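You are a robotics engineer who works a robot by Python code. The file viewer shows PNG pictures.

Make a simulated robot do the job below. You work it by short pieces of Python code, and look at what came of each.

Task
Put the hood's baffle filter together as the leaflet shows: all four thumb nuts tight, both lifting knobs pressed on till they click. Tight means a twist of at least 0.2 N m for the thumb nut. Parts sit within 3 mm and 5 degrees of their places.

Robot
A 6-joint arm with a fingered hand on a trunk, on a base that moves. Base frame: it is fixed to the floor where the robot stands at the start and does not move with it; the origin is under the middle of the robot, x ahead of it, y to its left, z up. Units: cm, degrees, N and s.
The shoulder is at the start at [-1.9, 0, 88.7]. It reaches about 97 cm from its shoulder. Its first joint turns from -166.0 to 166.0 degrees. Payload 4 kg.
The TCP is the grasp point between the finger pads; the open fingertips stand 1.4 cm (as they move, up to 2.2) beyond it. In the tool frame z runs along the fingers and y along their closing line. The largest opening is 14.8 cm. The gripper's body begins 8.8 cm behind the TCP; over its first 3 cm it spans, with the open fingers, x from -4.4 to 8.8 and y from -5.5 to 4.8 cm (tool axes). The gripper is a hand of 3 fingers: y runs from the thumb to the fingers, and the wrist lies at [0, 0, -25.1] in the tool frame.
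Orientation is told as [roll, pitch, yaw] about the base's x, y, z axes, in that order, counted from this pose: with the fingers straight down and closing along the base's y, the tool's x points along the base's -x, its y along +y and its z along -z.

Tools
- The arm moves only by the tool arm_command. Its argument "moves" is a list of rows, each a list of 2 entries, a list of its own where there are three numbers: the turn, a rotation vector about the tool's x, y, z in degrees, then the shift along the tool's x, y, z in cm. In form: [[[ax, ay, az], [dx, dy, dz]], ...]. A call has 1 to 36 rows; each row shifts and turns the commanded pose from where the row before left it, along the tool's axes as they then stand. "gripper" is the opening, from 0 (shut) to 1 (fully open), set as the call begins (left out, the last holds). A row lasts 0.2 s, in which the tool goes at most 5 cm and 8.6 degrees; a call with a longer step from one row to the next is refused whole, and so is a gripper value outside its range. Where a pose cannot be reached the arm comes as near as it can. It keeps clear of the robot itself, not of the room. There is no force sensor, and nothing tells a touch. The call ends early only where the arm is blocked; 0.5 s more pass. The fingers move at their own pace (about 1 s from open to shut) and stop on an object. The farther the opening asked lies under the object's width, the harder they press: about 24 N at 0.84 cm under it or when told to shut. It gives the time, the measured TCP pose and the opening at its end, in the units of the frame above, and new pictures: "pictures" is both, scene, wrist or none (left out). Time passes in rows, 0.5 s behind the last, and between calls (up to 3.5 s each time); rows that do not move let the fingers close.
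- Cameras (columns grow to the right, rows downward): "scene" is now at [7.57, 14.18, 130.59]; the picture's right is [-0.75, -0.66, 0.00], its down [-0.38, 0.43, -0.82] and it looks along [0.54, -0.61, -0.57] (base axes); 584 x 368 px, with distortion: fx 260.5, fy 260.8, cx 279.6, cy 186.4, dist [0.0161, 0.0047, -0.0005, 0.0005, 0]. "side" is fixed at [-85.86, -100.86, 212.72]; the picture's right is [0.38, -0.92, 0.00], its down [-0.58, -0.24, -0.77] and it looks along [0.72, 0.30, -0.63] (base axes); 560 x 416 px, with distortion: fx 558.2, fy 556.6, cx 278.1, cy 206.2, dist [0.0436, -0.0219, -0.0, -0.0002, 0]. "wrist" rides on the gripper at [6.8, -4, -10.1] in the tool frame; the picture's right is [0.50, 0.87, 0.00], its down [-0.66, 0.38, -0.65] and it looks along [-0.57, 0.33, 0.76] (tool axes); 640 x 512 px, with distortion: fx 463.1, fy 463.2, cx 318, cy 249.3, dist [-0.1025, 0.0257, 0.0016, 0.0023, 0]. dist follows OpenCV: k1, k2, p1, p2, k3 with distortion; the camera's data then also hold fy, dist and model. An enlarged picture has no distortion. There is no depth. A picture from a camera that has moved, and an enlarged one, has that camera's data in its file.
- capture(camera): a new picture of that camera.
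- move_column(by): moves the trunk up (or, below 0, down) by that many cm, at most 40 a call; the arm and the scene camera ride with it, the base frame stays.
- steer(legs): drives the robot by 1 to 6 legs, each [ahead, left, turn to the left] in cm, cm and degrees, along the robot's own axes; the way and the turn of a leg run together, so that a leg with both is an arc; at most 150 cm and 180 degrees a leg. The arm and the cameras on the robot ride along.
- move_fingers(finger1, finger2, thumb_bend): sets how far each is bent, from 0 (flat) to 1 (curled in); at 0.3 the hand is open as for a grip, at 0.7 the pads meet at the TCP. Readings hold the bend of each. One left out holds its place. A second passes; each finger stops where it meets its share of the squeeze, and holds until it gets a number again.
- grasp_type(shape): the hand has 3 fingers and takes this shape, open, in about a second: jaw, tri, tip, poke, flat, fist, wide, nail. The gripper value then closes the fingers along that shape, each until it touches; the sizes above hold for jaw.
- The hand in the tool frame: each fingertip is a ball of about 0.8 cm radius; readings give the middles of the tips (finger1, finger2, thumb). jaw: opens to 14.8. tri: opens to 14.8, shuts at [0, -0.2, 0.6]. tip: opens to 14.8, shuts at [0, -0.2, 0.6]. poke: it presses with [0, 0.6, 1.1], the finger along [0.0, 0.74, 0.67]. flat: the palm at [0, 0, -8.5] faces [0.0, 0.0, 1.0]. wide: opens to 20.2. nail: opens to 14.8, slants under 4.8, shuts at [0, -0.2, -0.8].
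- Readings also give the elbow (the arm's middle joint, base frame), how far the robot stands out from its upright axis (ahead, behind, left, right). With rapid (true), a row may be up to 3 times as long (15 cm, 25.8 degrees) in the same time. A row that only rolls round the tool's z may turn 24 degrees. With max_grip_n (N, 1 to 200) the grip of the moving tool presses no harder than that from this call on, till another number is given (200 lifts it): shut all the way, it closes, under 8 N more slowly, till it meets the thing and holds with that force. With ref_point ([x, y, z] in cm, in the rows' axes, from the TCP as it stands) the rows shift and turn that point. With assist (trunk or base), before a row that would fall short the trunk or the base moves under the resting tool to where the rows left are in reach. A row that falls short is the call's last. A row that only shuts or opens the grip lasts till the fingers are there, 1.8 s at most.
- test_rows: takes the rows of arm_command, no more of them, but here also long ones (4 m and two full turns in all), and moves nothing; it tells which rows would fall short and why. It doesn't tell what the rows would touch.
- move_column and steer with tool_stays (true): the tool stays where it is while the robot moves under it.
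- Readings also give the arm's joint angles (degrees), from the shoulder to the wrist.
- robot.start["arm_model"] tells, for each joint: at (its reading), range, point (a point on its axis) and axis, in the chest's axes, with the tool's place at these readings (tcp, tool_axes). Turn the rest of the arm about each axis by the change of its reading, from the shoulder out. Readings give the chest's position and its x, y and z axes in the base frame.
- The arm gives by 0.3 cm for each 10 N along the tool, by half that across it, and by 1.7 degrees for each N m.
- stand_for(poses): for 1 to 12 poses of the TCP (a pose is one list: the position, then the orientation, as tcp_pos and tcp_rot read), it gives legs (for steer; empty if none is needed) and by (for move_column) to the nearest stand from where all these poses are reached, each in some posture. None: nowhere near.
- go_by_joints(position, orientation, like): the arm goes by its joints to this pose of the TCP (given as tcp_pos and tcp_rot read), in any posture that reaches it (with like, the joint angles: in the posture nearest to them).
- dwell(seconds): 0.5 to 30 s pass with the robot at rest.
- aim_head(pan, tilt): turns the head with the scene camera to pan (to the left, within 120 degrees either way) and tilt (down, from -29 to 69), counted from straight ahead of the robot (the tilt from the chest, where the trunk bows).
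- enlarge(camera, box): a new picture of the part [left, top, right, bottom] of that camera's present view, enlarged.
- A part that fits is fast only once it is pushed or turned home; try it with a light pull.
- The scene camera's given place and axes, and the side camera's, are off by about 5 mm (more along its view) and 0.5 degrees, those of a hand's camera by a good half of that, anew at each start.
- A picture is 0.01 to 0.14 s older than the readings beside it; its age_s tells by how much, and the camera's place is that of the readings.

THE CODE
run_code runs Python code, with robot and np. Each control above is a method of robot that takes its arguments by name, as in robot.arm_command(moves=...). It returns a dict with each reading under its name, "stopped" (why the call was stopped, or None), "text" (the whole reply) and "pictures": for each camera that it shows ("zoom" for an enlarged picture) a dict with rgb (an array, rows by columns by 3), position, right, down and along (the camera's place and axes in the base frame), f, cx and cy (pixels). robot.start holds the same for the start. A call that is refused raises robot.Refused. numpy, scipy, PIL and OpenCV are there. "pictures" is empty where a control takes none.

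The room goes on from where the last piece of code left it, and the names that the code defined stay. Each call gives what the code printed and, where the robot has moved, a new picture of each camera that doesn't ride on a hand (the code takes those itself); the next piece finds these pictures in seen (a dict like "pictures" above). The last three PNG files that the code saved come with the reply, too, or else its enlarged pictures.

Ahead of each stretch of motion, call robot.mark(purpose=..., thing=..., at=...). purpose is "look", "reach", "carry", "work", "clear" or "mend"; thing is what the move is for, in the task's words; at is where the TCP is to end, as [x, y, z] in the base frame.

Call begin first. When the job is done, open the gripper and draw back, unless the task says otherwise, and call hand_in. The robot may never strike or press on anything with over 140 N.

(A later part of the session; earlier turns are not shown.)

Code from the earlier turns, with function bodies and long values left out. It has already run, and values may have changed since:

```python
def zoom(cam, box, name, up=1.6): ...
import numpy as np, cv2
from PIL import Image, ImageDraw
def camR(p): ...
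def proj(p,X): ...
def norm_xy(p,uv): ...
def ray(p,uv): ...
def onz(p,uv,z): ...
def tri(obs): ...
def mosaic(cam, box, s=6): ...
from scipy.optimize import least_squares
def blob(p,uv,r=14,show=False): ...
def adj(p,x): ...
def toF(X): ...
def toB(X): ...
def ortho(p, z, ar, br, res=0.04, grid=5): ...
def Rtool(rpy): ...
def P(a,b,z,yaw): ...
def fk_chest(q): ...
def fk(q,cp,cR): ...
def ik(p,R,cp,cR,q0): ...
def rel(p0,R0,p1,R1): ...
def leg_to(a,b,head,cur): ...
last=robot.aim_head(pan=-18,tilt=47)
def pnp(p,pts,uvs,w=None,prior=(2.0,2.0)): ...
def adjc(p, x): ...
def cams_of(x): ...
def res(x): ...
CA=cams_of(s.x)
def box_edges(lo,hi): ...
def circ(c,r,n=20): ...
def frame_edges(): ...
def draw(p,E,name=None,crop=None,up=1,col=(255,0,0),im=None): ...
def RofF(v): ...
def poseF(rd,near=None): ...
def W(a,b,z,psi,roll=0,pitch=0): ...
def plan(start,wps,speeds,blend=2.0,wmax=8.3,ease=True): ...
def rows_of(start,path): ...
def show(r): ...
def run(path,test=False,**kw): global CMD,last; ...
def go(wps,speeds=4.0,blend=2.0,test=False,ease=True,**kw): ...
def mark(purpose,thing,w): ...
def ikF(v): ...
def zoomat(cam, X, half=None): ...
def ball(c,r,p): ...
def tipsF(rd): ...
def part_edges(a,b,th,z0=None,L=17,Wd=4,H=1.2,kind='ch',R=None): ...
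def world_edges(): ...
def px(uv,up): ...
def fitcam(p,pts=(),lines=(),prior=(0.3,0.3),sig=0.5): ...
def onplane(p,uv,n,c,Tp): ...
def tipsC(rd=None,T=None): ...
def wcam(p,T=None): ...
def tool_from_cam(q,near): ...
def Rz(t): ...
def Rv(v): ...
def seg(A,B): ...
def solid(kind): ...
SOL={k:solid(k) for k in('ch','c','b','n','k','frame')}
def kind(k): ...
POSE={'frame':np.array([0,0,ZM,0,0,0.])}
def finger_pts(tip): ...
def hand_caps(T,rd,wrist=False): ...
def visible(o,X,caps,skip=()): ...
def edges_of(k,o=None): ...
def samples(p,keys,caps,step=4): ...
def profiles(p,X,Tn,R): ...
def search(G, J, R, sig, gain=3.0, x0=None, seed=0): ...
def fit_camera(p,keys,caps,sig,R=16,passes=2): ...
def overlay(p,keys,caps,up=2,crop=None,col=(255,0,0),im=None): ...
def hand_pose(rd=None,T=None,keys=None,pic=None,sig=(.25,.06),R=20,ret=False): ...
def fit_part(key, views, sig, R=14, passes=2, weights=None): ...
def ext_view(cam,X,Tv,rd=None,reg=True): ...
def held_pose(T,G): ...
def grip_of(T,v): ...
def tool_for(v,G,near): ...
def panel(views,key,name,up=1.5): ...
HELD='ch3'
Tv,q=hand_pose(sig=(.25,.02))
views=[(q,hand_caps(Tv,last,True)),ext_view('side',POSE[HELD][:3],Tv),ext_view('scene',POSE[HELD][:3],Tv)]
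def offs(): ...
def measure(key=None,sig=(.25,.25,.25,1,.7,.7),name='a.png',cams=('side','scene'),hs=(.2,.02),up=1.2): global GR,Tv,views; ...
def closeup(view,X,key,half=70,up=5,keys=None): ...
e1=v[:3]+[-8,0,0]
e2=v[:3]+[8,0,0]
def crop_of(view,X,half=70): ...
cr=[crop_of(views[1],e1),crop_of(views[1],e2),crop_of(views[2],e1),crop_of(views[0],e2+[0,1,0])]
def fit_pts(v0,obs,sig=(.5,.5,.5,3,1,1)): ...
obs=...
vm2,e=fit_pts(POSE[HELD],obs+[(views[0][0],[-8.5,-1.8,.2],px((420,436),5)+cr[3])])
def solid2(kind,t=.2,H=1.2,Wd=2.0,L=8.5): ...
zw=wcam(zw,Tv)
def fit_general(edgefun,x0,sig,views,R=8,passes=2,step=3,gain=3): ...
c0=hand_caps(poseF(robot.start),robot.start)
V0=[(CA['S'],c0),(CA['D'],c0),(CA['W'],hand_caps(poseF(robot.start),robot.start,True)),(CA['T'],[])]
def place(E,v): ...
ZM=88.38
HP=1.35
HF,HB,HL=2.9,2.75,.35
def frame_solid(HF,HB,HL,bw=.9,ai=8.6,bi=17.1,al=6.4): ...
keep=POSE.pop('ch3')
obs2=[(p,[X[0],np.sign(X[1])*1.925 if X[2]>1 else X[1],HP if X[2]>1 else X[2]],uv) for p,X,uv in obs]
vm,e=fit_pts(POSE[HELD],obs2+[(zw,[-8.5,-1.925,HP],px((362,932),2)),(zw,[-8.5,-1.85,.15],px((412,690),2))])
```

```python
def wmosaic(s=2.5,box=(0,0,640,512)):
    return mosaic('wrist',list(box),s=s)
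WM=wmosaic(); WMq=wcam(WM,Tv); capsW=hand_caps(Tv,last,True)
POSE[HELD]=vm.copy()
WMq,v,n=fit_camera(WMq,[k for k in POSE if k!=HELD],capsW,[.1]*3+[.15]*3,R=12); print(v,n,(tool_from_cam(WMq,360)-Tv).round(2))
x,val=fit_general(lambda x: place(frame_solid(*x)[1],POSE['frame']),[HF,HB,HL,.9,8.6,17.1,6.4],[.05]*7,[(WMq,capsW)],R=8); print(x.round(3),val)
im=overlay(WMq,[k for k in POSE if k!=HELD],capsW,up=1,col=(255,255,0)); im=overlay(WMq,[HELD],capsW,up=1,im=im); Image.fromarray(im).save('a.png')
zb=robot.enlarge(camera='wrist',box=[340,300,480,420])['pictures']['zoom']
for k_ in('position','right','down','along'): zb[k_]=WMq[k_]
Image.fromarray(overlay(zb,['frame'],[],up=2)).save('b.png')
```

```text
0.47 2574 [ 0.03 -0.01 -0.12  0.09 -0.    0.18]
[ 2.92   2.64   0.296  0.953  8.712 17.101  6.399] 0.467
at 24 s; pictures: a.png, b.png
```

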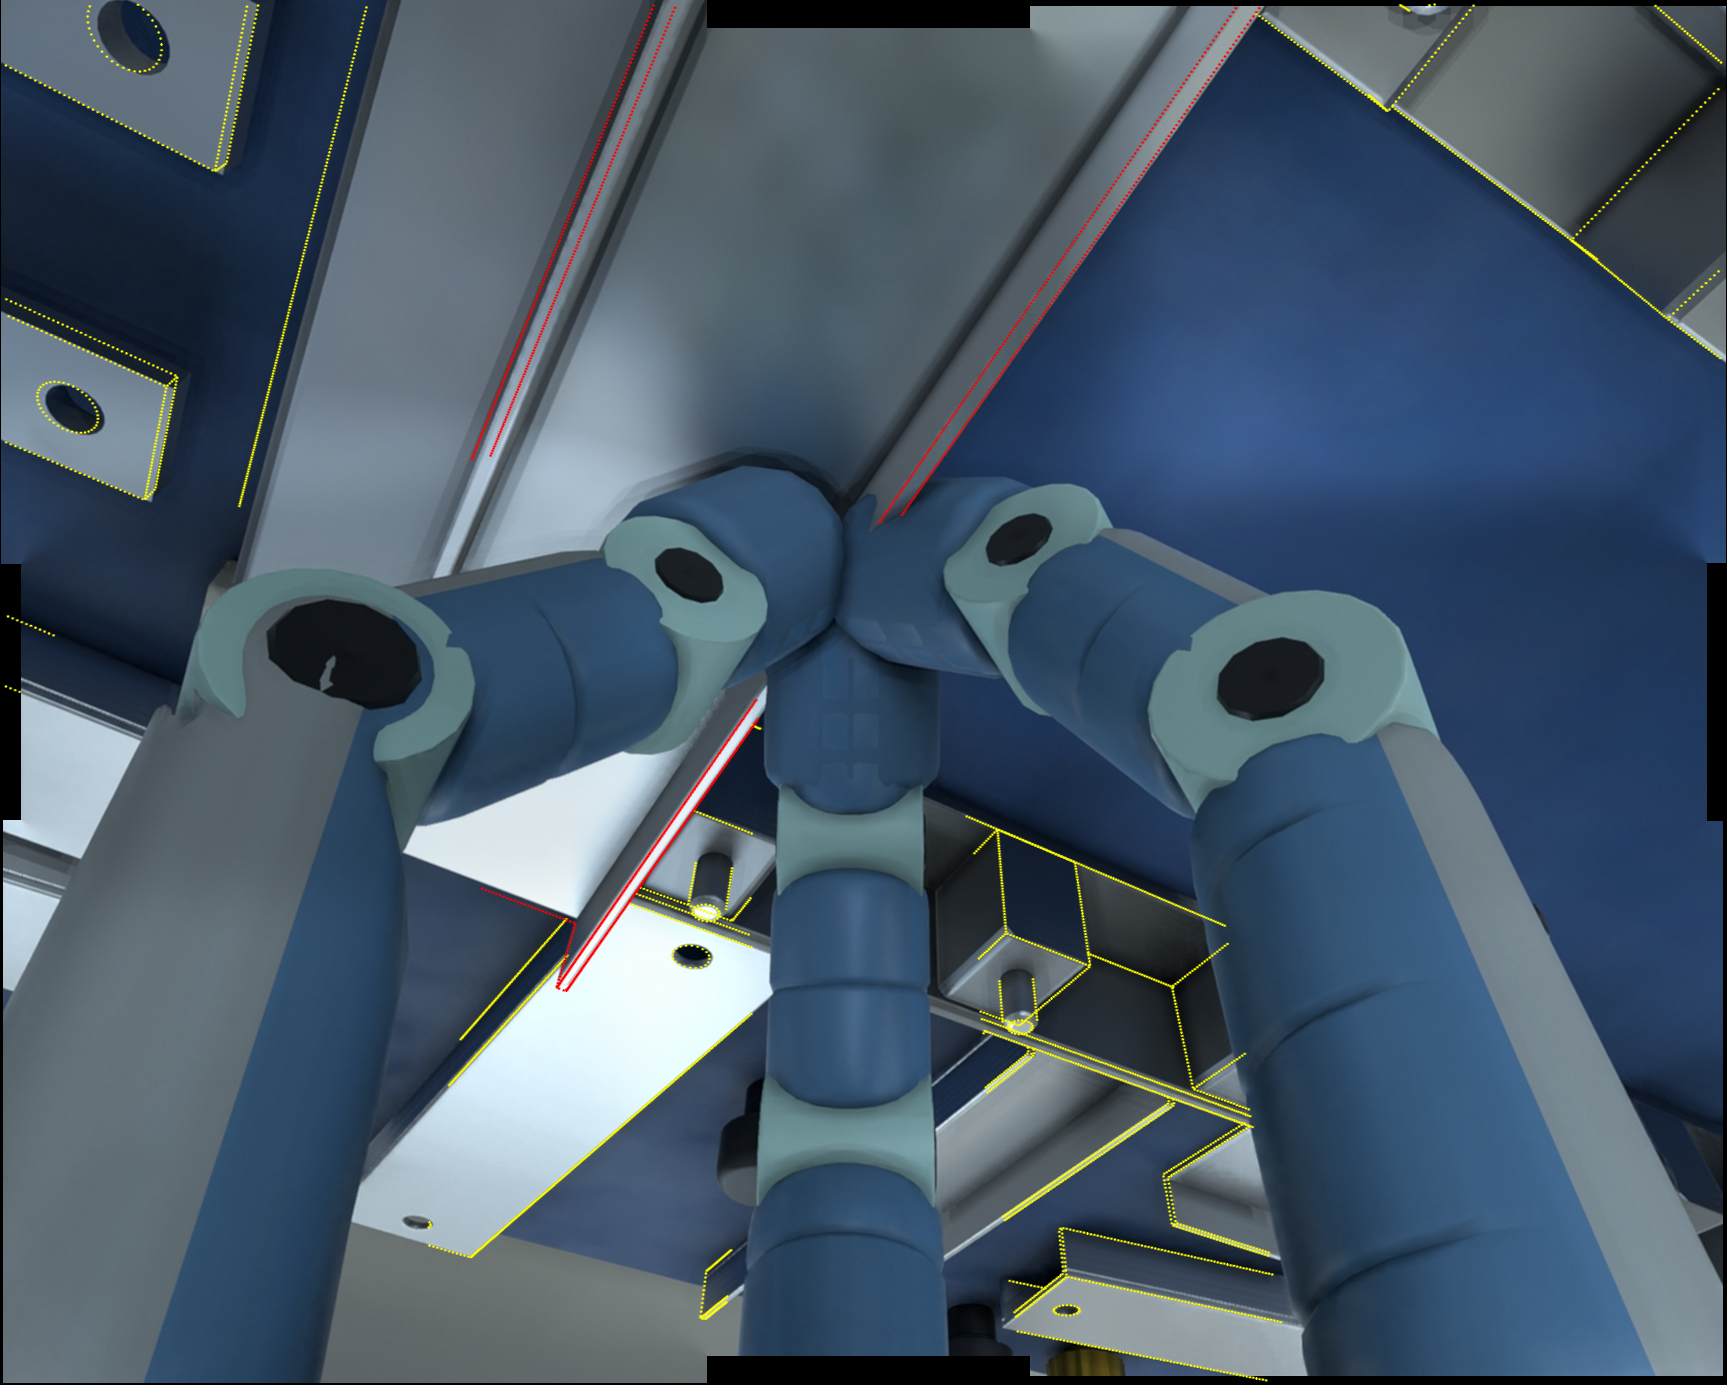

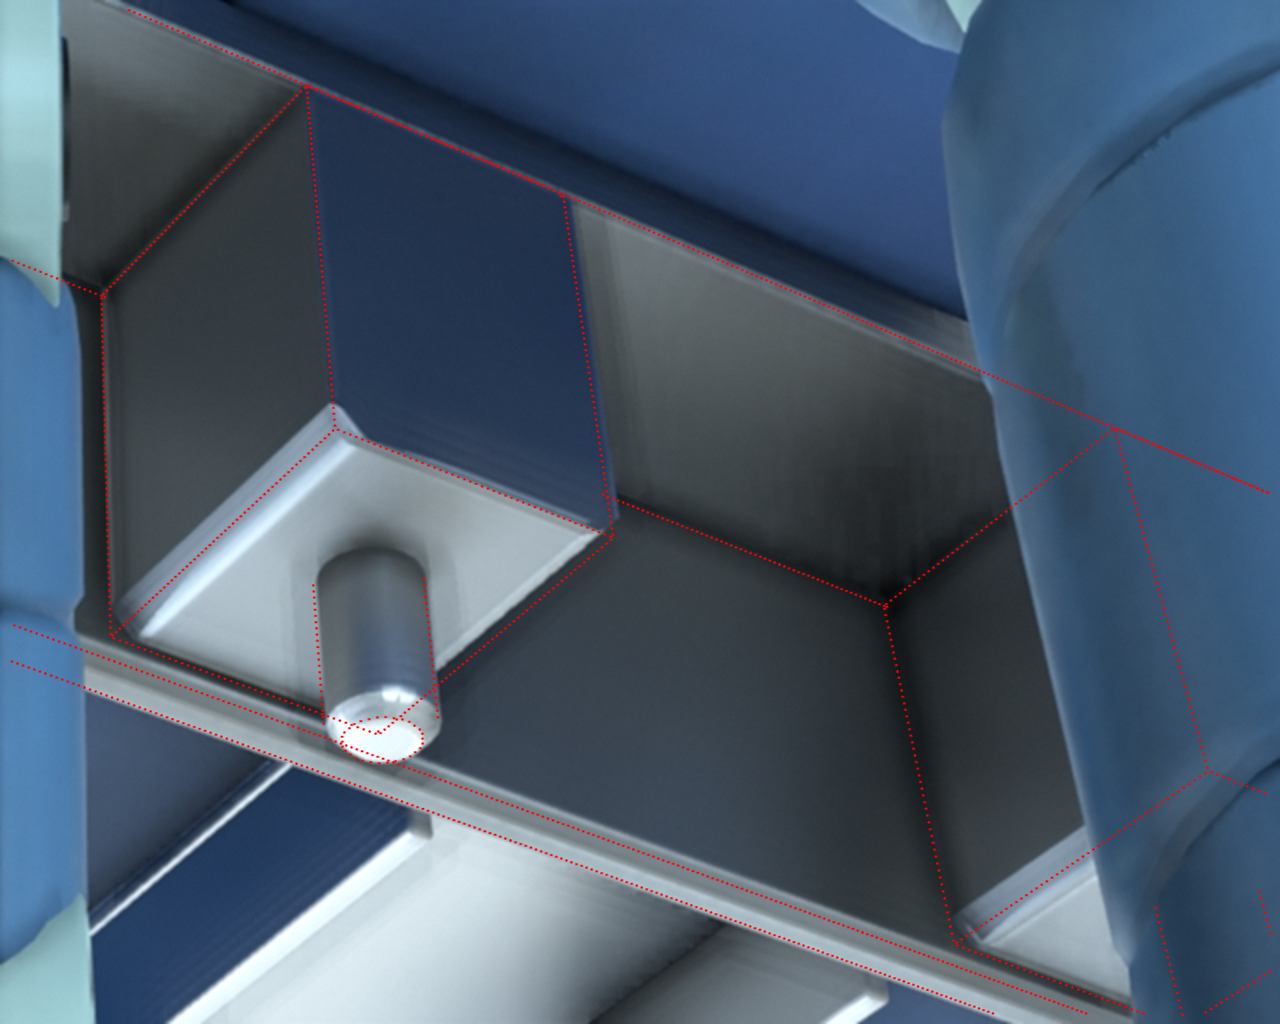

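```python
def frame_solid(HF=2.9,HB=2.75,HL=.33,bw=.925,ai=8.6,bi=17.075,al=6.4,bo=20.05,ao=8.9,ch=.15,cw=.04):
    bx=[([ai,-bo,0],[ao,bo,HF-cw]),([-ao,-bo,0],[-ai,bo,HF-cw]),([-ai,bi,0],[ai,bo,HF-.08]),([-ai,-bo,0],[ai,-bi,HF-.08]),([al,-bi,0],[ai,bi,HL-cw]),([-ai,-bi,0],[-al,bi,HL-cw])]
    E=[]
    for sg in(-1,1):
        E+=[seg([sg*ao,-bo,HF-cw],[sg*ao,bo,HF-cw]),seg([sg*ai,-bi,HF-cw],[sg*ai,bi,HF-cw]),seg([-ai,sg*bo,HF-.08],[ai,sg*bo,HF-.08]),seg([-ai,sg*bi,HF-.08],[ai,sg*bi,HF-.08])]
        E+=[seg([sg*al,-bi,HL-cw],[sg*al,bi,HL-cw]),seg([sg*ai,-bi,HL],[sg*ai,bi,HL])]
        for s2 in(-1,1): E+=[seg([sg*ai,s2*bi,HL],[sg*ai,s2*bi,HF-.1]),seg([sg*al,s2*bi,HL],[sg*ai,s2*bi,HL])]
        for b in(-12,-6,0,6,12):
            lo,hi=[min(sg*al,sg*ai),b-bw,HL],[max(sg*al,sg*ai),b+bw,HB-ch]; bx+=[(lo,hi),([lo[0],b-bw+ch,HL],[hi[0],b+bw-ch,HB])]
            E.append(seg([sg*al,b-bw+ch,HB],[sg*al,b+bw-ch,HB]))
            for s2 in(-1,1):
                y=b+s2*bw
                E+=[seg([sg*al,y,HL],[sg*al,y,HB-ch]),seg([sg*al,y,HB-ch],[sg*ai,y,HB-ch]),seg([sg*al,y,HL],[sg*ai,y,HL]),seg([sg*ai,y,HL],[sg*ai,y,HB-ch])]
    return bx,E
SOL['frame']=frame_solid()
for k in('b1','b2'): POSE[k][2]=89.85-.3
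for pr in (.05,.15,.5):
    q,v,n=fit_camera(WMq,[k for k in POSE if k!=HELD],capsW,[.15]*3+[pr]*3,R=16); print(v,n,tool_from_cam(q,360).round(2))
print(poseF(last,360))
x0=[2.9,2.75,.33,.925,8.6,17.075,6.4,20.05,8.9]
keep=POSE.pop('ch3')
x,val=fit_general(lambda x: place(frame_solid(*x)[1],POSE['frame']),x0,[.03]*9,V0,R=5); print(x.round(3),val)
POSE['ch3']=keep
x,val=fit_general(lambda x: place(frame_solid(*x)[1],POSE['frame']),x0,[.03]*9,[(q,capsW)],R=8); print(x.round(3),val)
im=overlay(q,[k for k in POSE if k!=HELD],capsW,up=1,col=(255,255,0)); im=overlay(q,[HELD],capsW,up=1,im=im); Image.fromarray(im).save('a.png')
```

```text
0.488 2487 [  0.19 -13.49  93.54  -1.47  -0.1  360.11]
0.488 2483 [  0.19 -13.49  93.54  -1.47  -0.1  360.11]
0.488 2483 [  0.19 -13.49  93.54  -1.47  -0.1  360.11]
[  0.01122199 -13.24442593  93.45        -1.6         -0.2        359.86706948]
[ 2.892  2.757  0.344  0.941  8.554 17.074  6.392 20.026  8.99 ] 0.587
[ 2.889  2.759  0.361  0.946  8.59  17.075  6.403 20.054  8.853] 0.497
at 24 s; pictures: a.png
```

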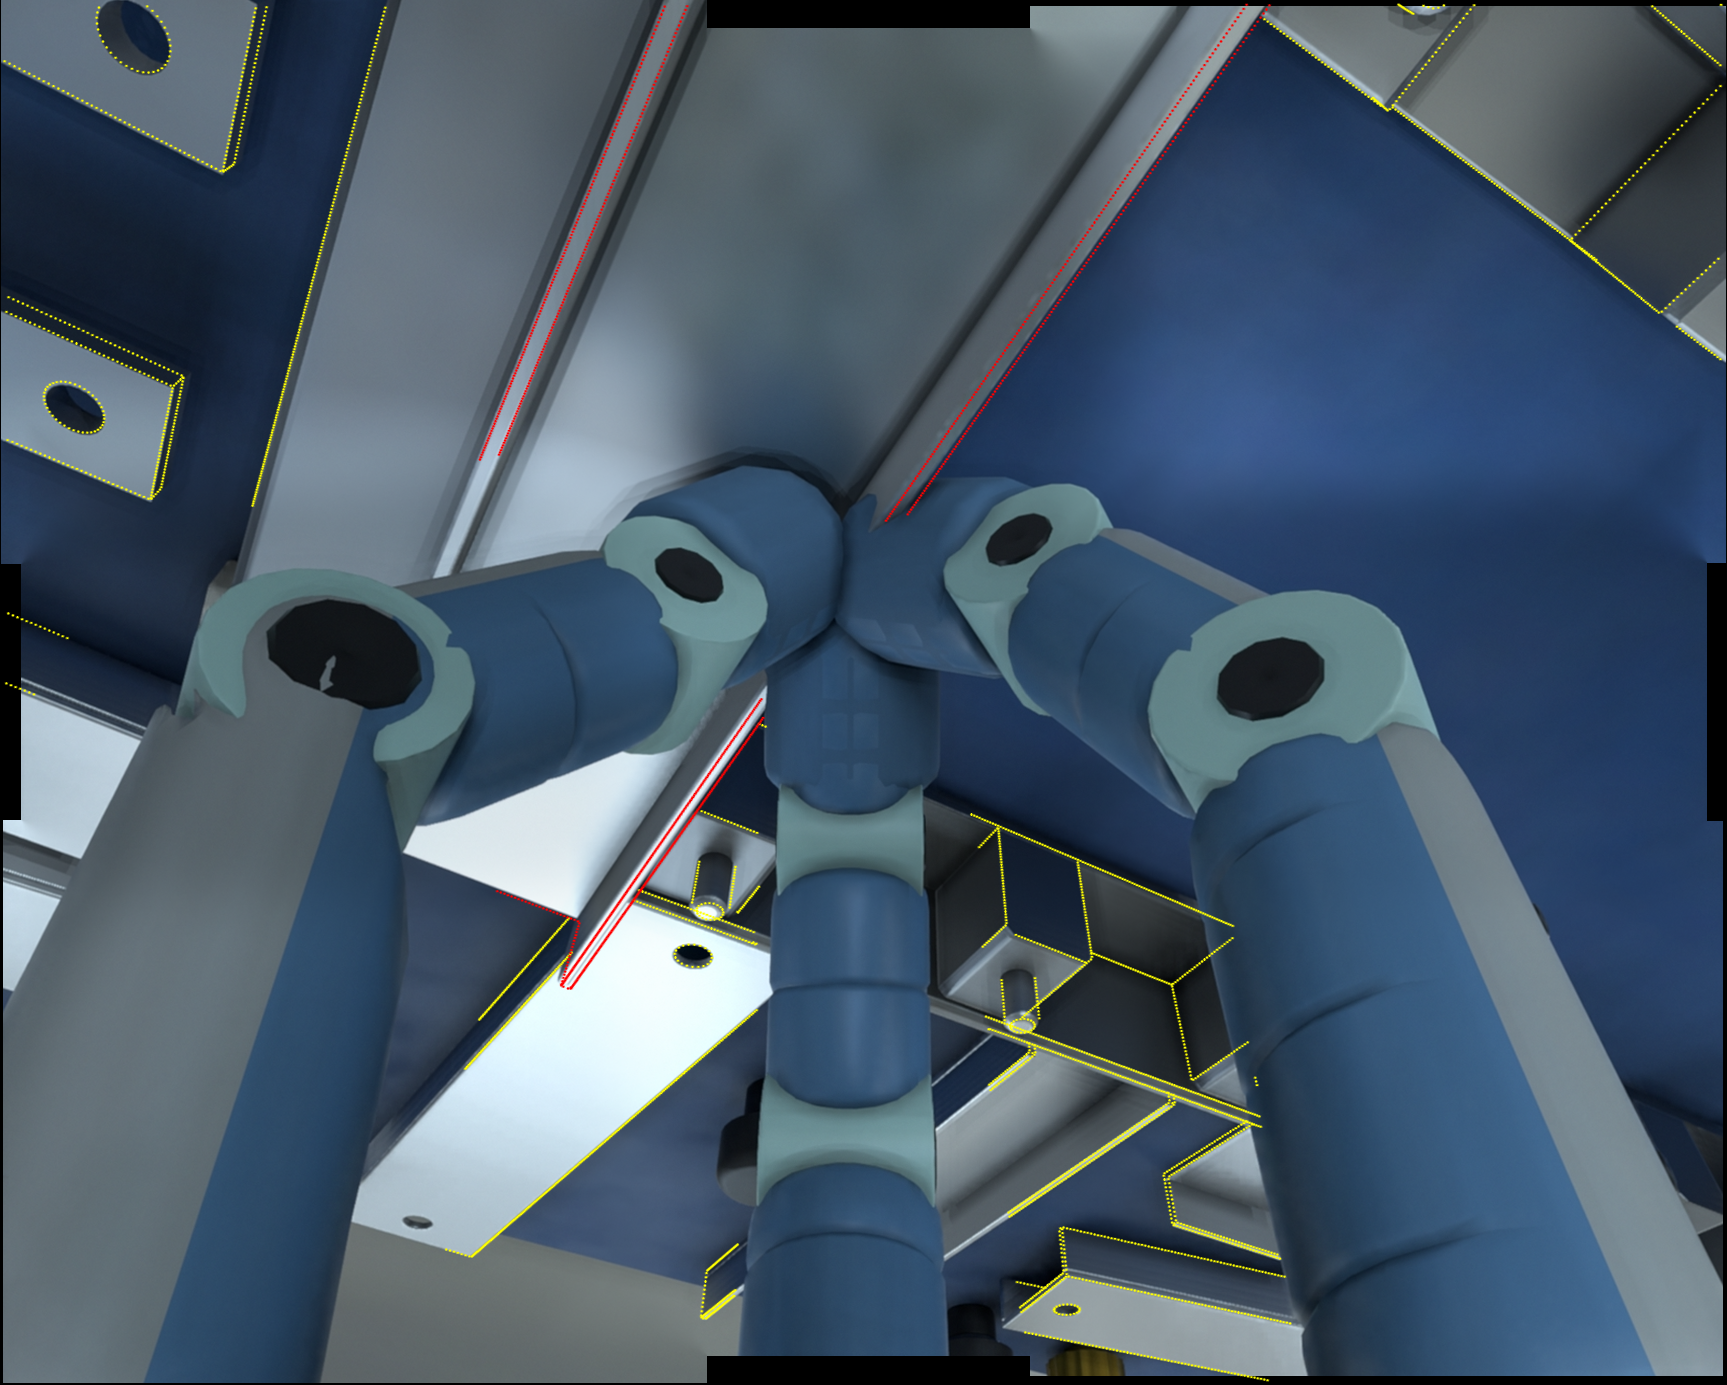

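```python
SOL['frame']=frame_solid(bw=.94,ai=8.58,bi=17.065,HL=.35)
def solid3(kind):
    bx,E=solid2(kind,.15,HP)
    # keep the outer long edges and the end profiles only
    E=[e for e in E if not (abs(e[0][0]-e[1][0])>10 and abs(abs(e[0][1])-1.85)<1e-6)]
    if kind=='ch':
        E=[e for e in E if abs(e[0][0]-e[1][0])>10]
        for x in(-8.5,8.5):
            E+=[seg([x,-2,0],[x,2,0]),seg([x,-1.85,.15],[x,1.85,.15])]+[seg([x,s*2,0],[x,s*2,HP]) for s in(-1,1)]+[seg([x,s*1.85,.15],[x,s*1.85,HP]) for s in(-1,1)]
        E+=[seg([-8.5,s*1.85,HP-.02],[8.5,s*1.85,HP-.02]) for s in(-1,1)]
    return bx,E
SOL['ch']=solid3('ch'); SOL['c']=solid3('c')
WMq=q; Tv=tool_from_cam(WMq,360)
views=[(WMq,capsW),ext_view('side',POSE[HELD][:3],Tv),ext_view('scene',POSE[HELD][:3],Tv)]
POSE[HELD]=vm.copy(); fit_part(HELD,views[1:],[.1,.1,.1,1,.3,.3]); fit_part(HELD,views,[.06,.06,.06,.5,.2,.2])
zw2=dict(zw)
for k_ in('position','right','down','along'): zw2[k_]=WMq[k_]
vm2,e=fit_pts(POSE[HELD],obs2+[(zw2,[-8.5,-1.925,HP],px((362,932),2)),(zw2,[-8.5,-1.85,.15],px((412,690),2))]); print(vm2.round(2),e)
Image.fromarray(np.hstack([closeup(views[1],e1,HELD),closeup(views[1],e2,HELD)])).save('a.png')
Image.fromarray(np.hstack([closeup(views[2],e1,HELD),closeup(views[0],e2+[0,1,0],HELD,half=175,up=2)])).save('b.png')
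```

```text
side shift px [0.1 0.5] 0.689 1671
    scene shift px [0.1 0. ] 0.61 877
   part ch3 [ -0.05 -15.57  92.07  -1.16  -0.02 179.69] 0.63 [404, 292]
   part ch3 [ -0.06 -15.6   92.11  -1.23   0.11 179.73] 0.542 [952, 404, 294]
[ -0.04 -15.6   92.12  -1.08  -0.12 179.77] [-1.   0.1 -0.1 -0.2  0.8  0.5 -0.6 -1.7 -0.  -0.7 -0.5 -0.7  0.4  0.2 -0.  -0.  -0.2 -0.8  0.1  0.4]
at 24 s; pictures: a.png, b.png
```

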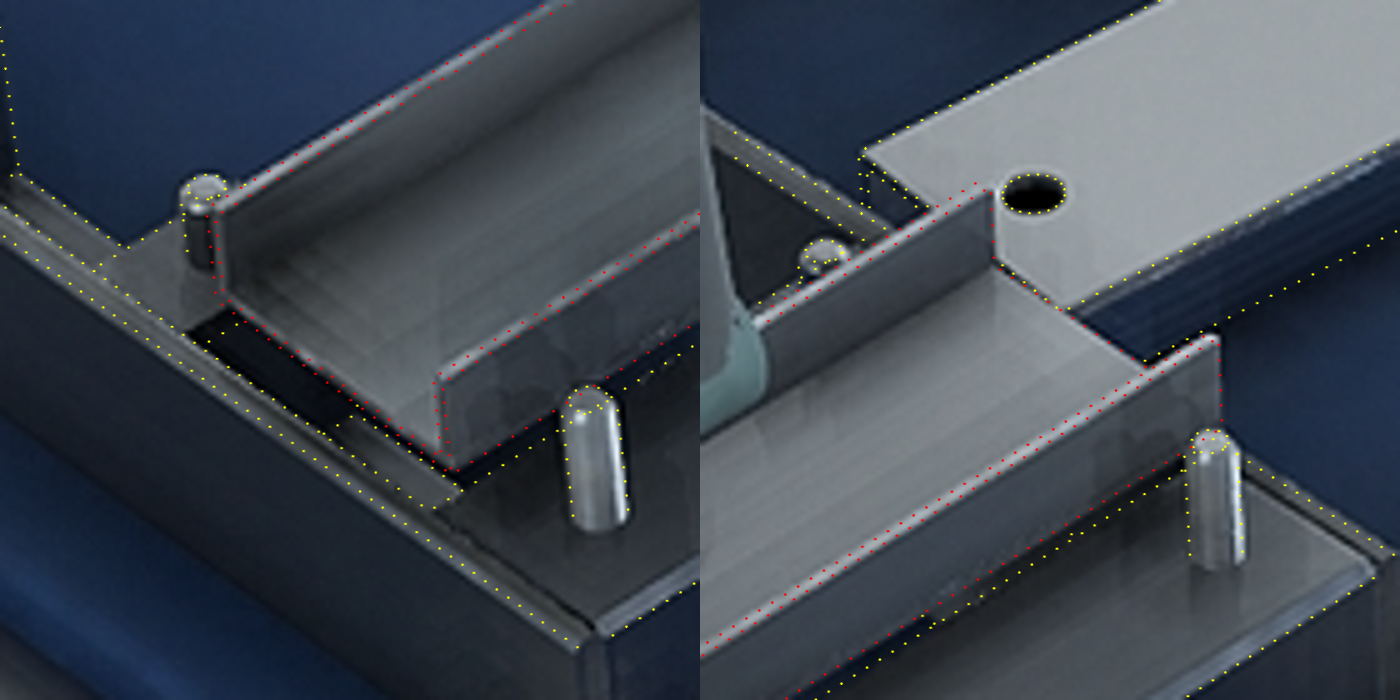

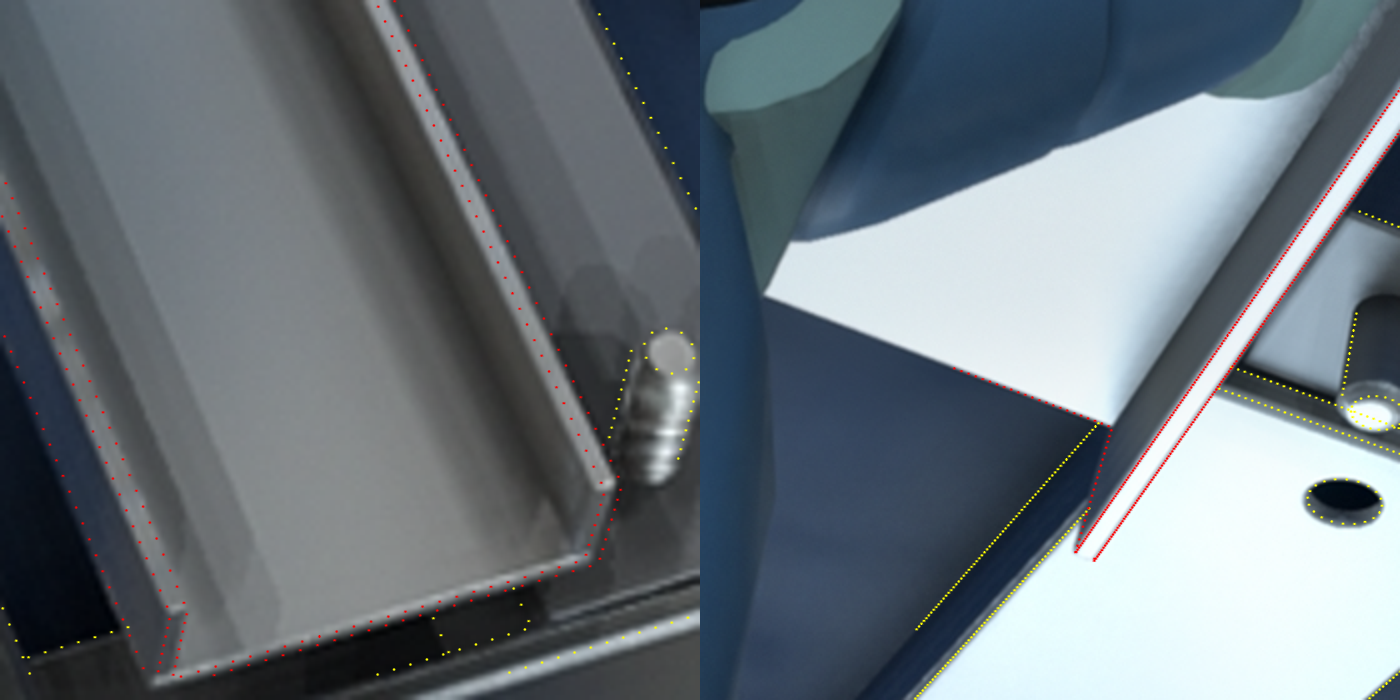

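```python
POSE[HELD]=np.array([-0.05,-15.595,92.11,-1.15,0.0,179.74])
CMD=Tv.copy(); GR=grip_of(Tv,POSE[HELD]); print(GR[0].round(2))
OFF=np.array([.16,-.2,.05,0,0,.1])
def readF(rd=None,near=None): return poseF(rd or last,CMD[5] if near is None else near)+OFF
def show(r):
    m=readF(r)
    print('t',r['t'],'read',m.round(2),'err',(m-CMD).round(2),'w',r['grip_width'],'stop',r['stopped'],'q7',r['joint angles'][6])
    print('   tips',r['fingertips'],'bend',r['bend'])
    ex=[l for l in r['text'].split('\n') if not any(l.startswith(k) for k in ('t:','tcp_','grip_w','shape','bend','fingertips:','joint a','elbow','trunk t','robot x','stands','chest','head','joints allow'))]
    if ex: print('   NOTE',ex)
def hand_pose(pic=None,keys=None,sig=(.15,.1),R=14,T0=None):
    m=readF() if T0 is None else T0
    pic=pic or last['pictures'].get('wrist') or robot.capture(camera='wrist')['pictures']['wrist']
    keys=[k for k in POSE if k!=HELD] if keys is None else keys
    q,v,n=fit_camera(wcam(pic,m),keys,hand_caps(m,last,True),[sig[0]]*3+[sig[1]]*3,R=R*pic['f']/463//1 if pic['f']<1200 else 30)
    Tv=tool_from_cam(q,m[5]); print('   vision',Tv.round(2),'-cmd',(Tv-CMD).round(2),'-read',(Tv-readF()).round(2),v,n)
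    return Tv,q
def measure(key=None,sig=(.1,.1,.1,.7,.4,.4),name='a.png',cams=('side','scene'),hs=(.15,.05),s=1,up=1.1,upd=True):
    global GR,Tv,views
    key=key or HELD
    if key==HELD: POSE[key]=held_pose(readF(),GR)
    pic=wmosaic(s) if s>1 else None
    Tv,q=hand_pose(pic=pic,sig=hs,keys=[k for k in POSE if k!=key])
    if key==HELD: POSE[key]=held_pose(Tv,GR); print('   rigid',POSE[key].round(2))
    views=[(q,hand_caps(Tv,last,True))]+[ext_view(c,POSE[key][:3],Tv) for c in cams]
    if cams: fit_part(key,views[1:],sig)
    fit_part(key,views,np.array(sig)*(.5 if cams else 1))
    if key==HELD and upd: GR=grip_of(Tv,POSE[key]); print('   grip',GR[0].round(2))
    if name:
        ims=[]
        for p,caps in views:
            u=up*640/p['rgb'].shape[1] if p is q else up*.72
            im=overlay(p,[k for k in POSE if k!=key],caps,up=u,col=(255,255,0)); ims.append(overlay(p,[key],caps,up=u,im=im))
        if len(ims)==3:
            w=max(i.shape[1] for i in ims[1:]); ims=[ims[0],np.vstack([np.pad(i,((0,0),(0,w-i.shape[1]),(0,0))) for i in ims[1:]])]
        h=max(i.shape[0] for i in ims); Image.fromarray(np.hstack([np.pad(i,((0,h-i.shape[0]),(0,0),(0,0))) for i in ims])).save(name)
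    return POSE[key]
def part_to(a,b,z,yaw=180,roll=0,pitch=0): return tool_for(np.array([a,b,z,roll,pitch,yaw],float),GR,CMD[5])
go([part_to(0,-14.98,ZM+HF+.25)],0.45,pictures='wrist')
measure(s=2);
```

```text
[ 0.24 -2.07  1.49]
t 24.7 read [  0.62 -12.83  92.77  -2.5   -0.5  360.47] err [ 0.4   0.02 -0.15  0.12 -0.41  0.09] w 0.24 stop None q7 -79.5
   tips [[0.43, 0.43, 0.46], [-0.62, 0.4, 0.49], [0.05, -0.79, 0.48]] bend [0.71, 0.71, 0.69]
   vision [  0.38 -12.84  92.76  -2.53  -0.5  360.54] -cmd [ 0.16  0.01 -0.16  0.09 -0.41  0.17] -read [-0.24 -0.   -0.01 -0.03 -0.    0.08] 0.541 1817
   rigid [   0.17  -14.97   91.36   -0.09    0.41 -179.83]
    side shift px [0.4 0.4] 0.712 1686
    scene shift px [ 0.  -0.7] 0.608 806
   part ch3 [   0.2   -14.95   91.33   -0.06    0.63 -179.98] 0.638 [404, 290]
   part ch3 [   0.19  -14.98   91.36   -0.08    0.73 -180.  ] 0.589 [750, 405, 292]
   grip [ 0.23 -2.08  1.49]
at 25 s; pictures: scene, side, a.png
```

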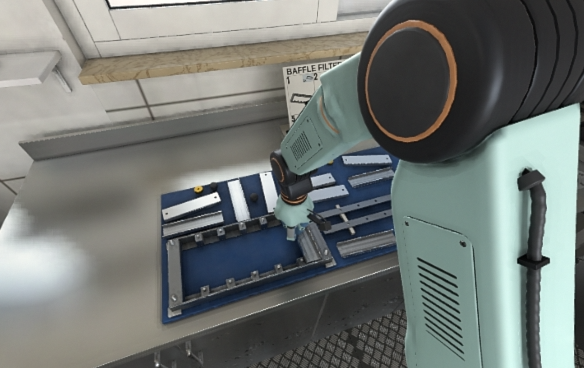

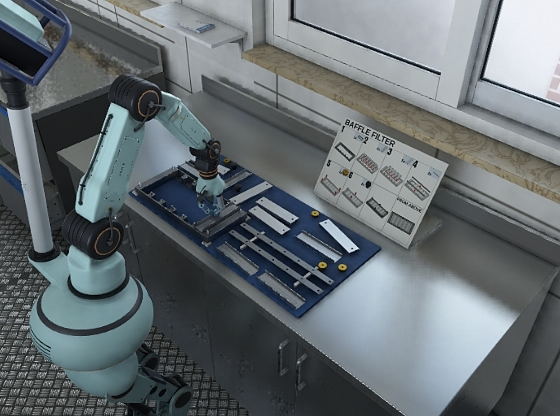

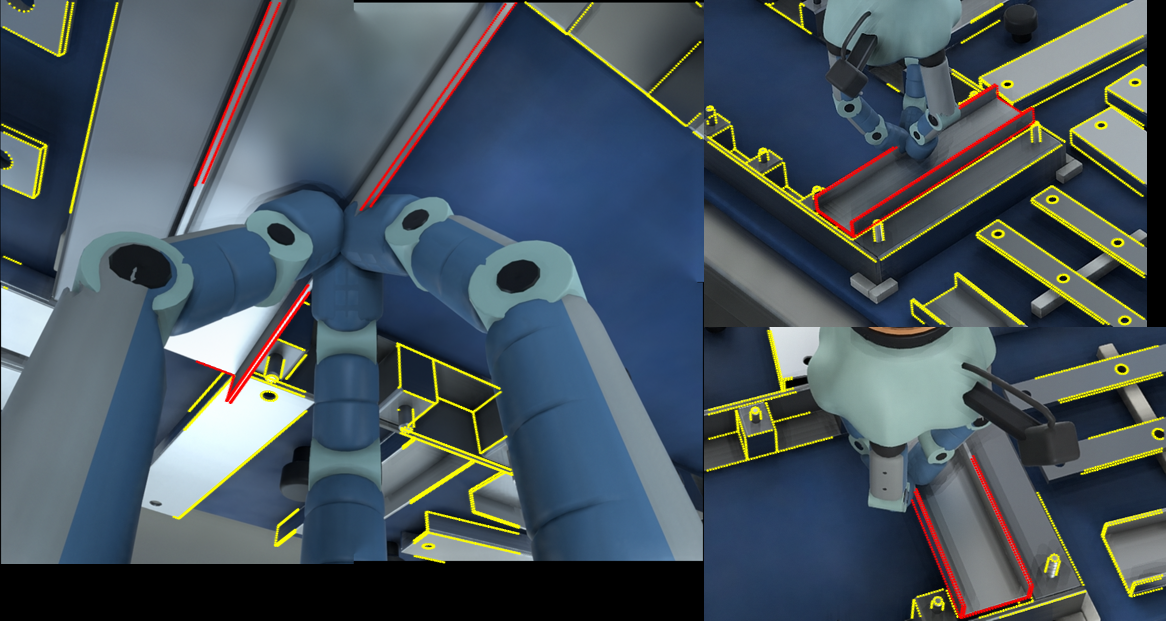

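```python
CMD=Tv.copy()
p1=part_to(0.0,-14.98,91.36,pitch=.7); p2=part_to(0.0,-14.98,90.8,pitch=.7)
run([p1,p1,(p1+p2)/2,p2],pictures='wrist')
measure(s=1);
```

```text
t 26.0 read [  0.22 -12.75  92.31  -2.5   -0.5  360.47] err [ 0.02  0.08  0.12  0.11 -0.02 -0.08] w 0.24 stop None q7 -79.3
   tips [[0.43, 0.43, 0.46], [-0.62, 0.4, 0.49], [0.05, -0.79, 0.48]] bend [0.71, 0.71, 0.69]
   vision [  0.09 -12.82  92.28  -2.61  -0.41 360.5 ] -cmd [-0.11  0.01  0.08 -0.    0.07 -0.04] -read [-0.13 -0.07 -0.03 -0.11  0.09  0.03] 0.554 911
   rigid [ -0.11 -14.97  90.88   0.     0.63 179.96]
    side shift px [0.3 0.3] 0.698 1718
    scene shift px [ 0.1 -0.5] 0.604 818
   part ch3 [ -0.05 -14.94  90.83  -0.17   1.63 179.97] 0.644 [288, 224]
   part ch3 [ -0.08 -14.97  90.85  -0.16   1.87 179.77] 0.597 [356, 288, 227]
   grip [ 0.2  -2.08  1.52]
at 26 s; pictures: scene, side, a.png
```

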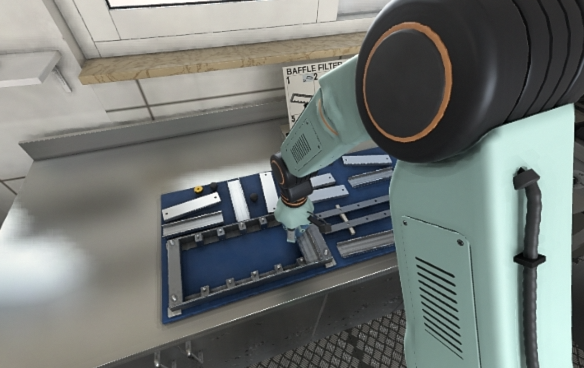

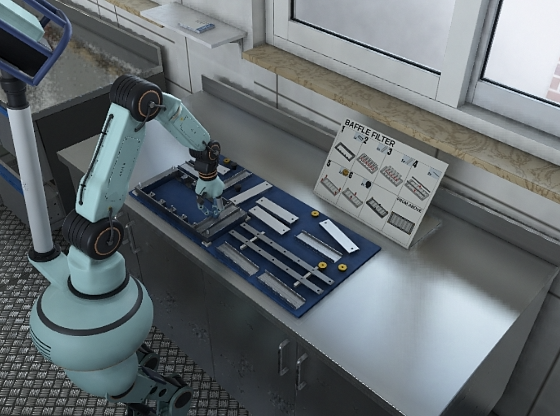

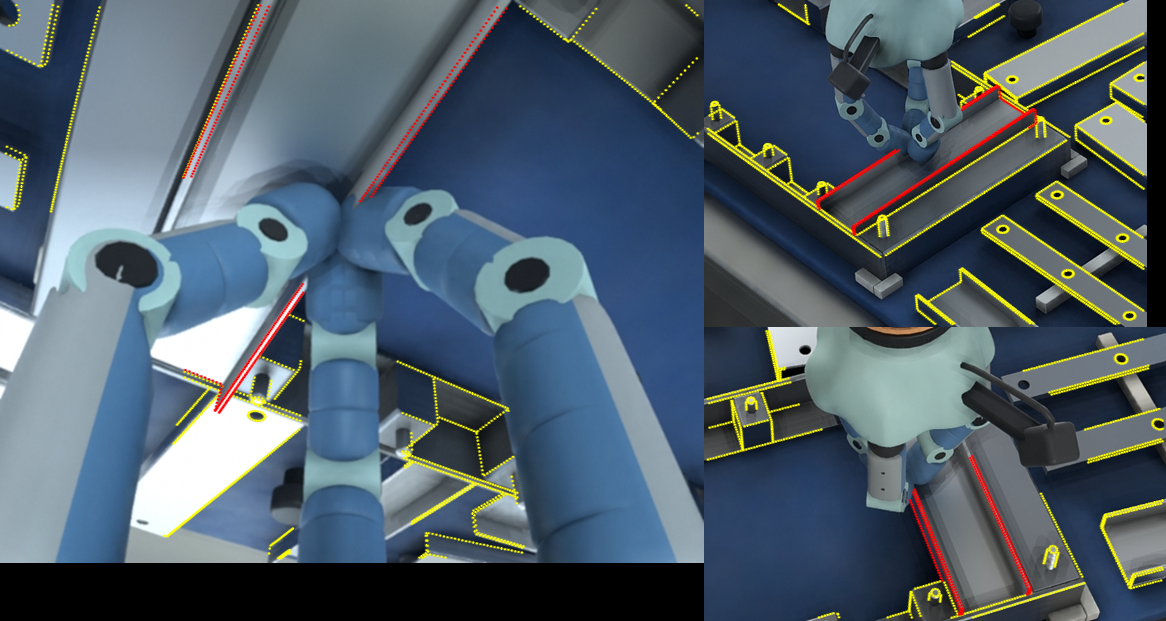

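```python
def wzoom(X,half=60,T=None):
    T=Tv if T is None else T
    base=wcam(dict(robot.start['pictures']['wrist']),T); u,v=proj(base,toB(X))[0]
    u=np.clip(u,half,640-half); v=np.clip(v,half*.8,512-half*.8)
    z=robot.enlarge(camera='wrist',box=[int(u-half),int(v-half*.8),int(u+half),int(v+half*.8)])['pictures']['zoom']
    return wcam(z,T)
z=wzoom([8,-13.3,91.5],70); Image.fromarray(overlay(z,[],[],up=2)).save('a.png')
v=POSE[HELD]; e1=v[:3]+[-8,0,0]; e2=v[:3]+[8,0,0]
Image.fromarray(np.hstack([closeup(views[1],e2,HELD,60,5),closeup(views[2],e1,HELD,60,5)])).save('b.png')
```

```text
at 26 s; pictures: a.png, b.png
```

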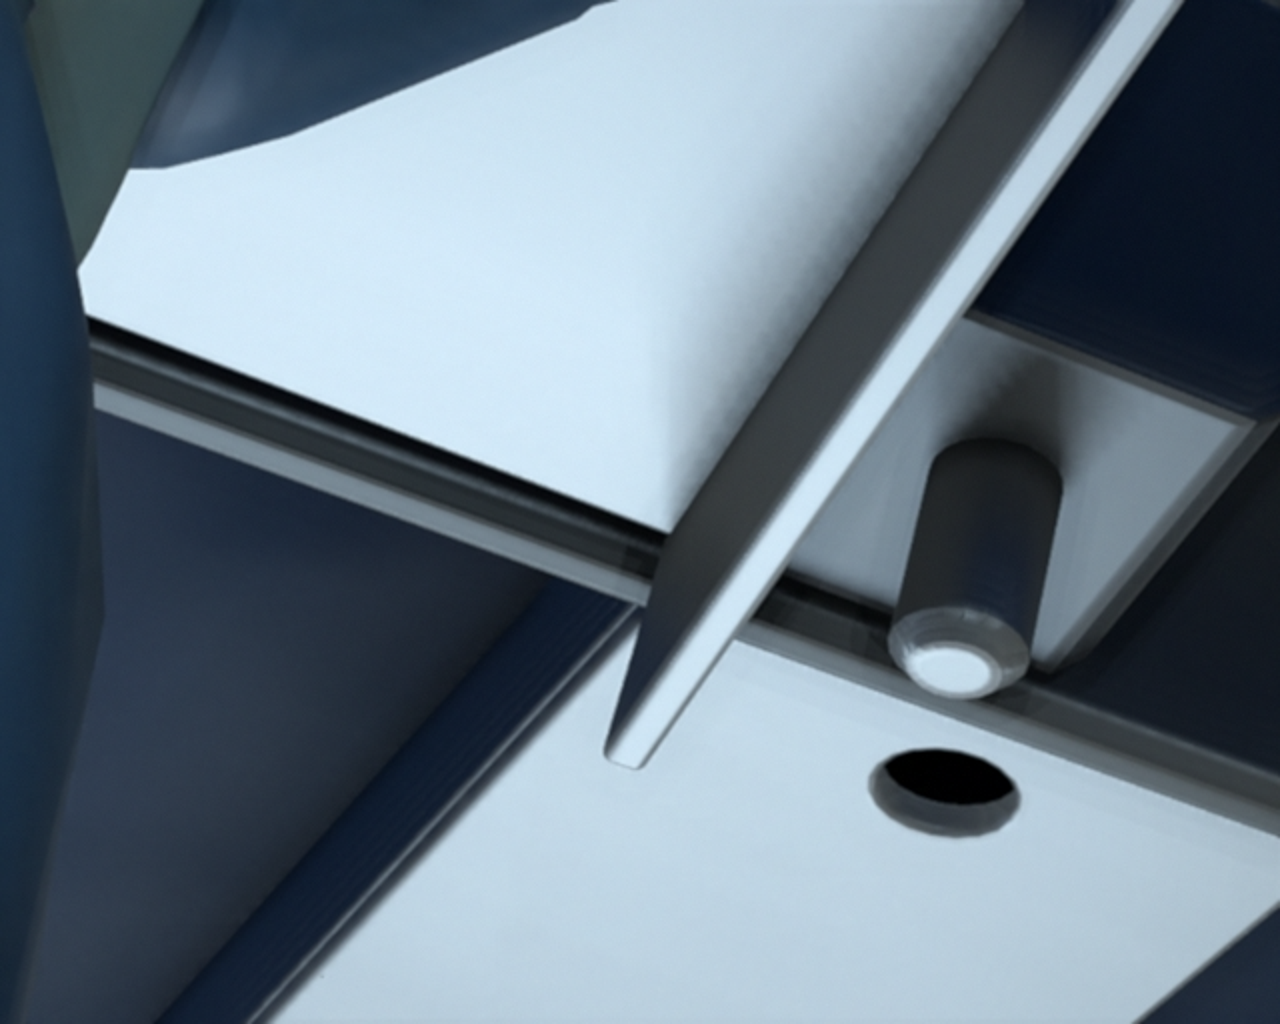

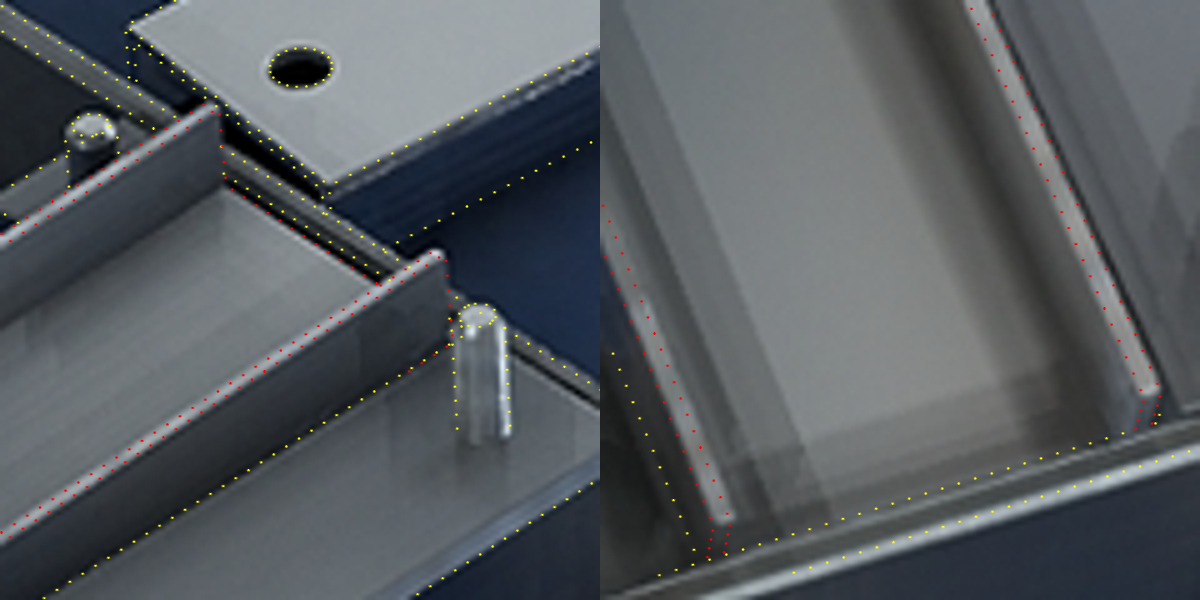

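```python
measure(s=2,name=None);
z=wzoom([8,-13.3,91.5],70)
im=overlay(z,['frame','c2'],[],up=2,col=(255,255,0)); Image.fromarray(overlay(z,[HELD],[],up=2,im=im)).save('a.png')
def ends(k=None):
    v=POSE[k or HELD]; R=Rv(v); L=19.7 if (k or HELD)[0]=='b' else 8.5
    for x in(-L,L): print('   end',[(R@[x,y,0]+v[:3]).round(2) for y in(-2,2)])
ends()
```

```text
vision [  0.1  -12.83  92.27  -2.61  -0.28 360.53] -cmd [-0.09  0.    0.08  0.    0.19 -0.01] -read [-0.11 -0.08 -0.04 -0.11  0.22  0.07] 0.544 1966
   rigid [ -0.07 -14.98  90.85  -0.16   1.74 179.8 ]
    side shift px [0.3 0.3] 0.7 1713
    scene shift px [ 0.1 -0.5] 0.604 818
   part ch3 [ -0.05 -14.94  90.83  -0.17   1.64 179.96] 0.643 [288, 226]
   part ch3 [ -0.06 -14.95  90.83  -1.73   1.86 179.84] 0.579 [741, 285, 224]
   grip [ 0.19 -2.05  1.54]
   end [array([  8.44, -12.97,  91.16]), array([  8.43, -16.97,  91.04])]
   end [array([ -8.55, -12.93,  90.61]), array([ -8.56, -16.92,  90.49])]
at 26 s; pictures: a.png
```

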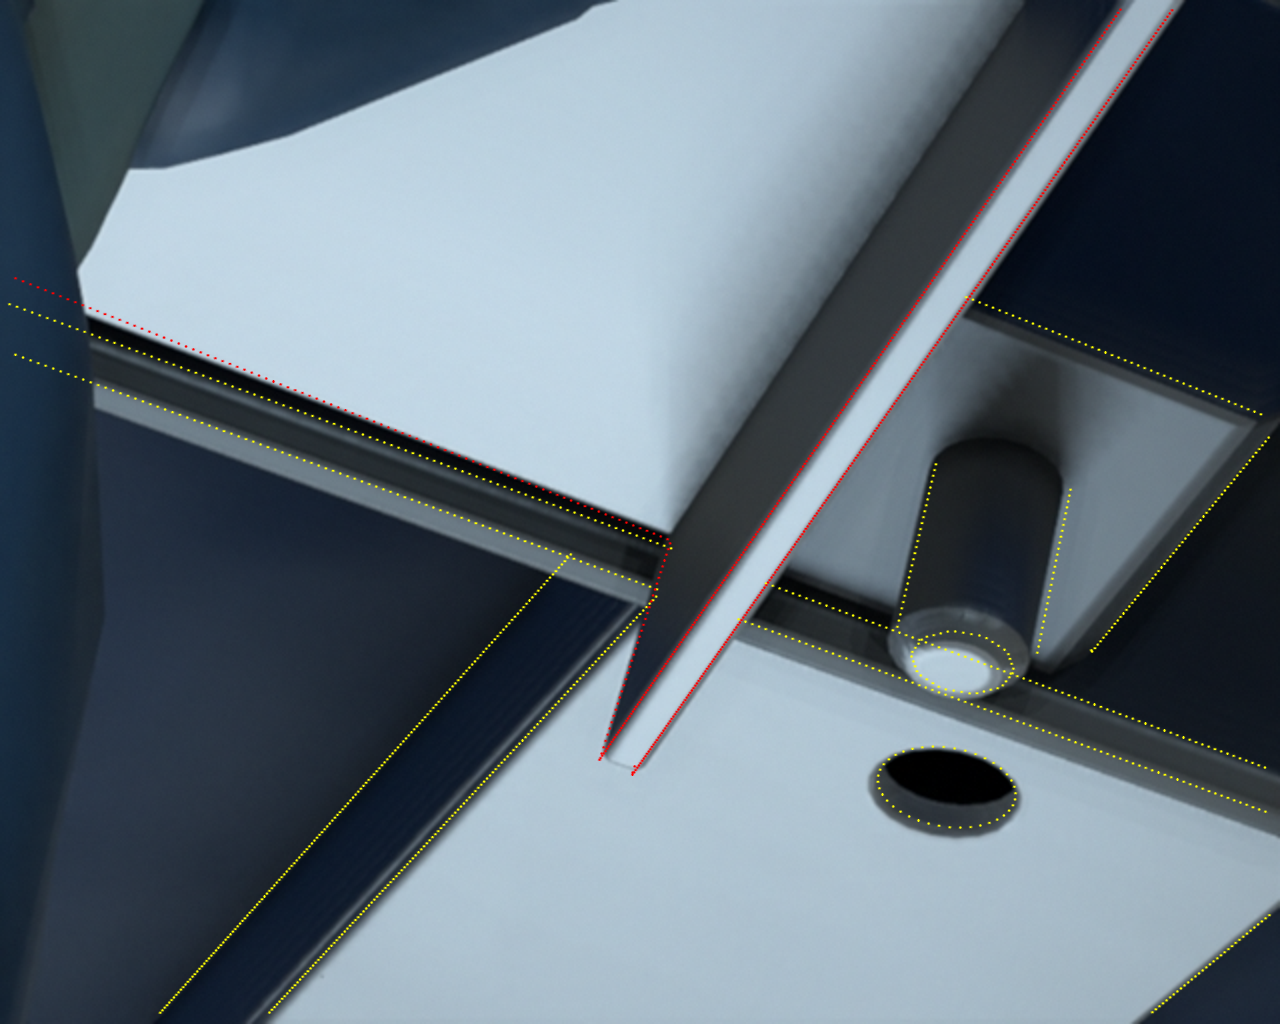

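```python
POSE[HELD]=np.array([-0.06,-14.95,90.83,-.4,1.75,179.88]); CMD=Tv.copy(); GR=grip_of(Tv,POSE[HELD])
p1=part_to(-0.02,-15.01,90.75,pitch=1.2); p2=part_to(0.0,-15.0,89.5,pitch=.2)
go([p1,p2],[.15,.4],blend=0,ease=False,pictures='wrist')
measure(s=1); ends()
```

```text
t 27.2 read [  0.29 -12.97  90.81  -3.4    1.   360.47] err [ 0.09 -0.1  -0.11 -0.41 -0.27 -0.18] w 0.24 stop None q7 -78.1
   tips [[0.43, 0.43, 0.46], [-0.62, 0.4, 0.49], [0.05, -0.79, 0.48]] bend [0.71, 0.71, 0.69]
   vision [  0.13 -12.85  90.9   -3.42   1.16 360.47] -cmd [-0.07  0.02 -0.02 -0.43 -0.11 -0.18] -read [-0.16  0.12  0.09 -0.02  0.16 -0.  ] 0.535 813
   rigid [ -0.07 -14.99  89.5    0.43   0.32 179.83]
    side shift px [0.2 0.5] 0.686 1777
    scene shift px [-0.1 -0.6] 0.597 896
   part ch3 [ -0.2  -14.97  89.47  -1.3   -1.19 180.38] 0.59 [110, 202]
   part ch3 [ -0.05 -14.95  89.45  -1.94  -2.39 180.12] 0.559 [368, 125, 204]
   grip [ 0.17 -2.01  1.58]
   end [array([  8.44, -12.94,  89.16]), array([  8.44, -16.93,  89.03])]
   end [array([ -8.55, -12.97,  89.87]), array([ -8.54, -16.97,  89.73])]
at 27 s; pictures: scene, side, a.png
```

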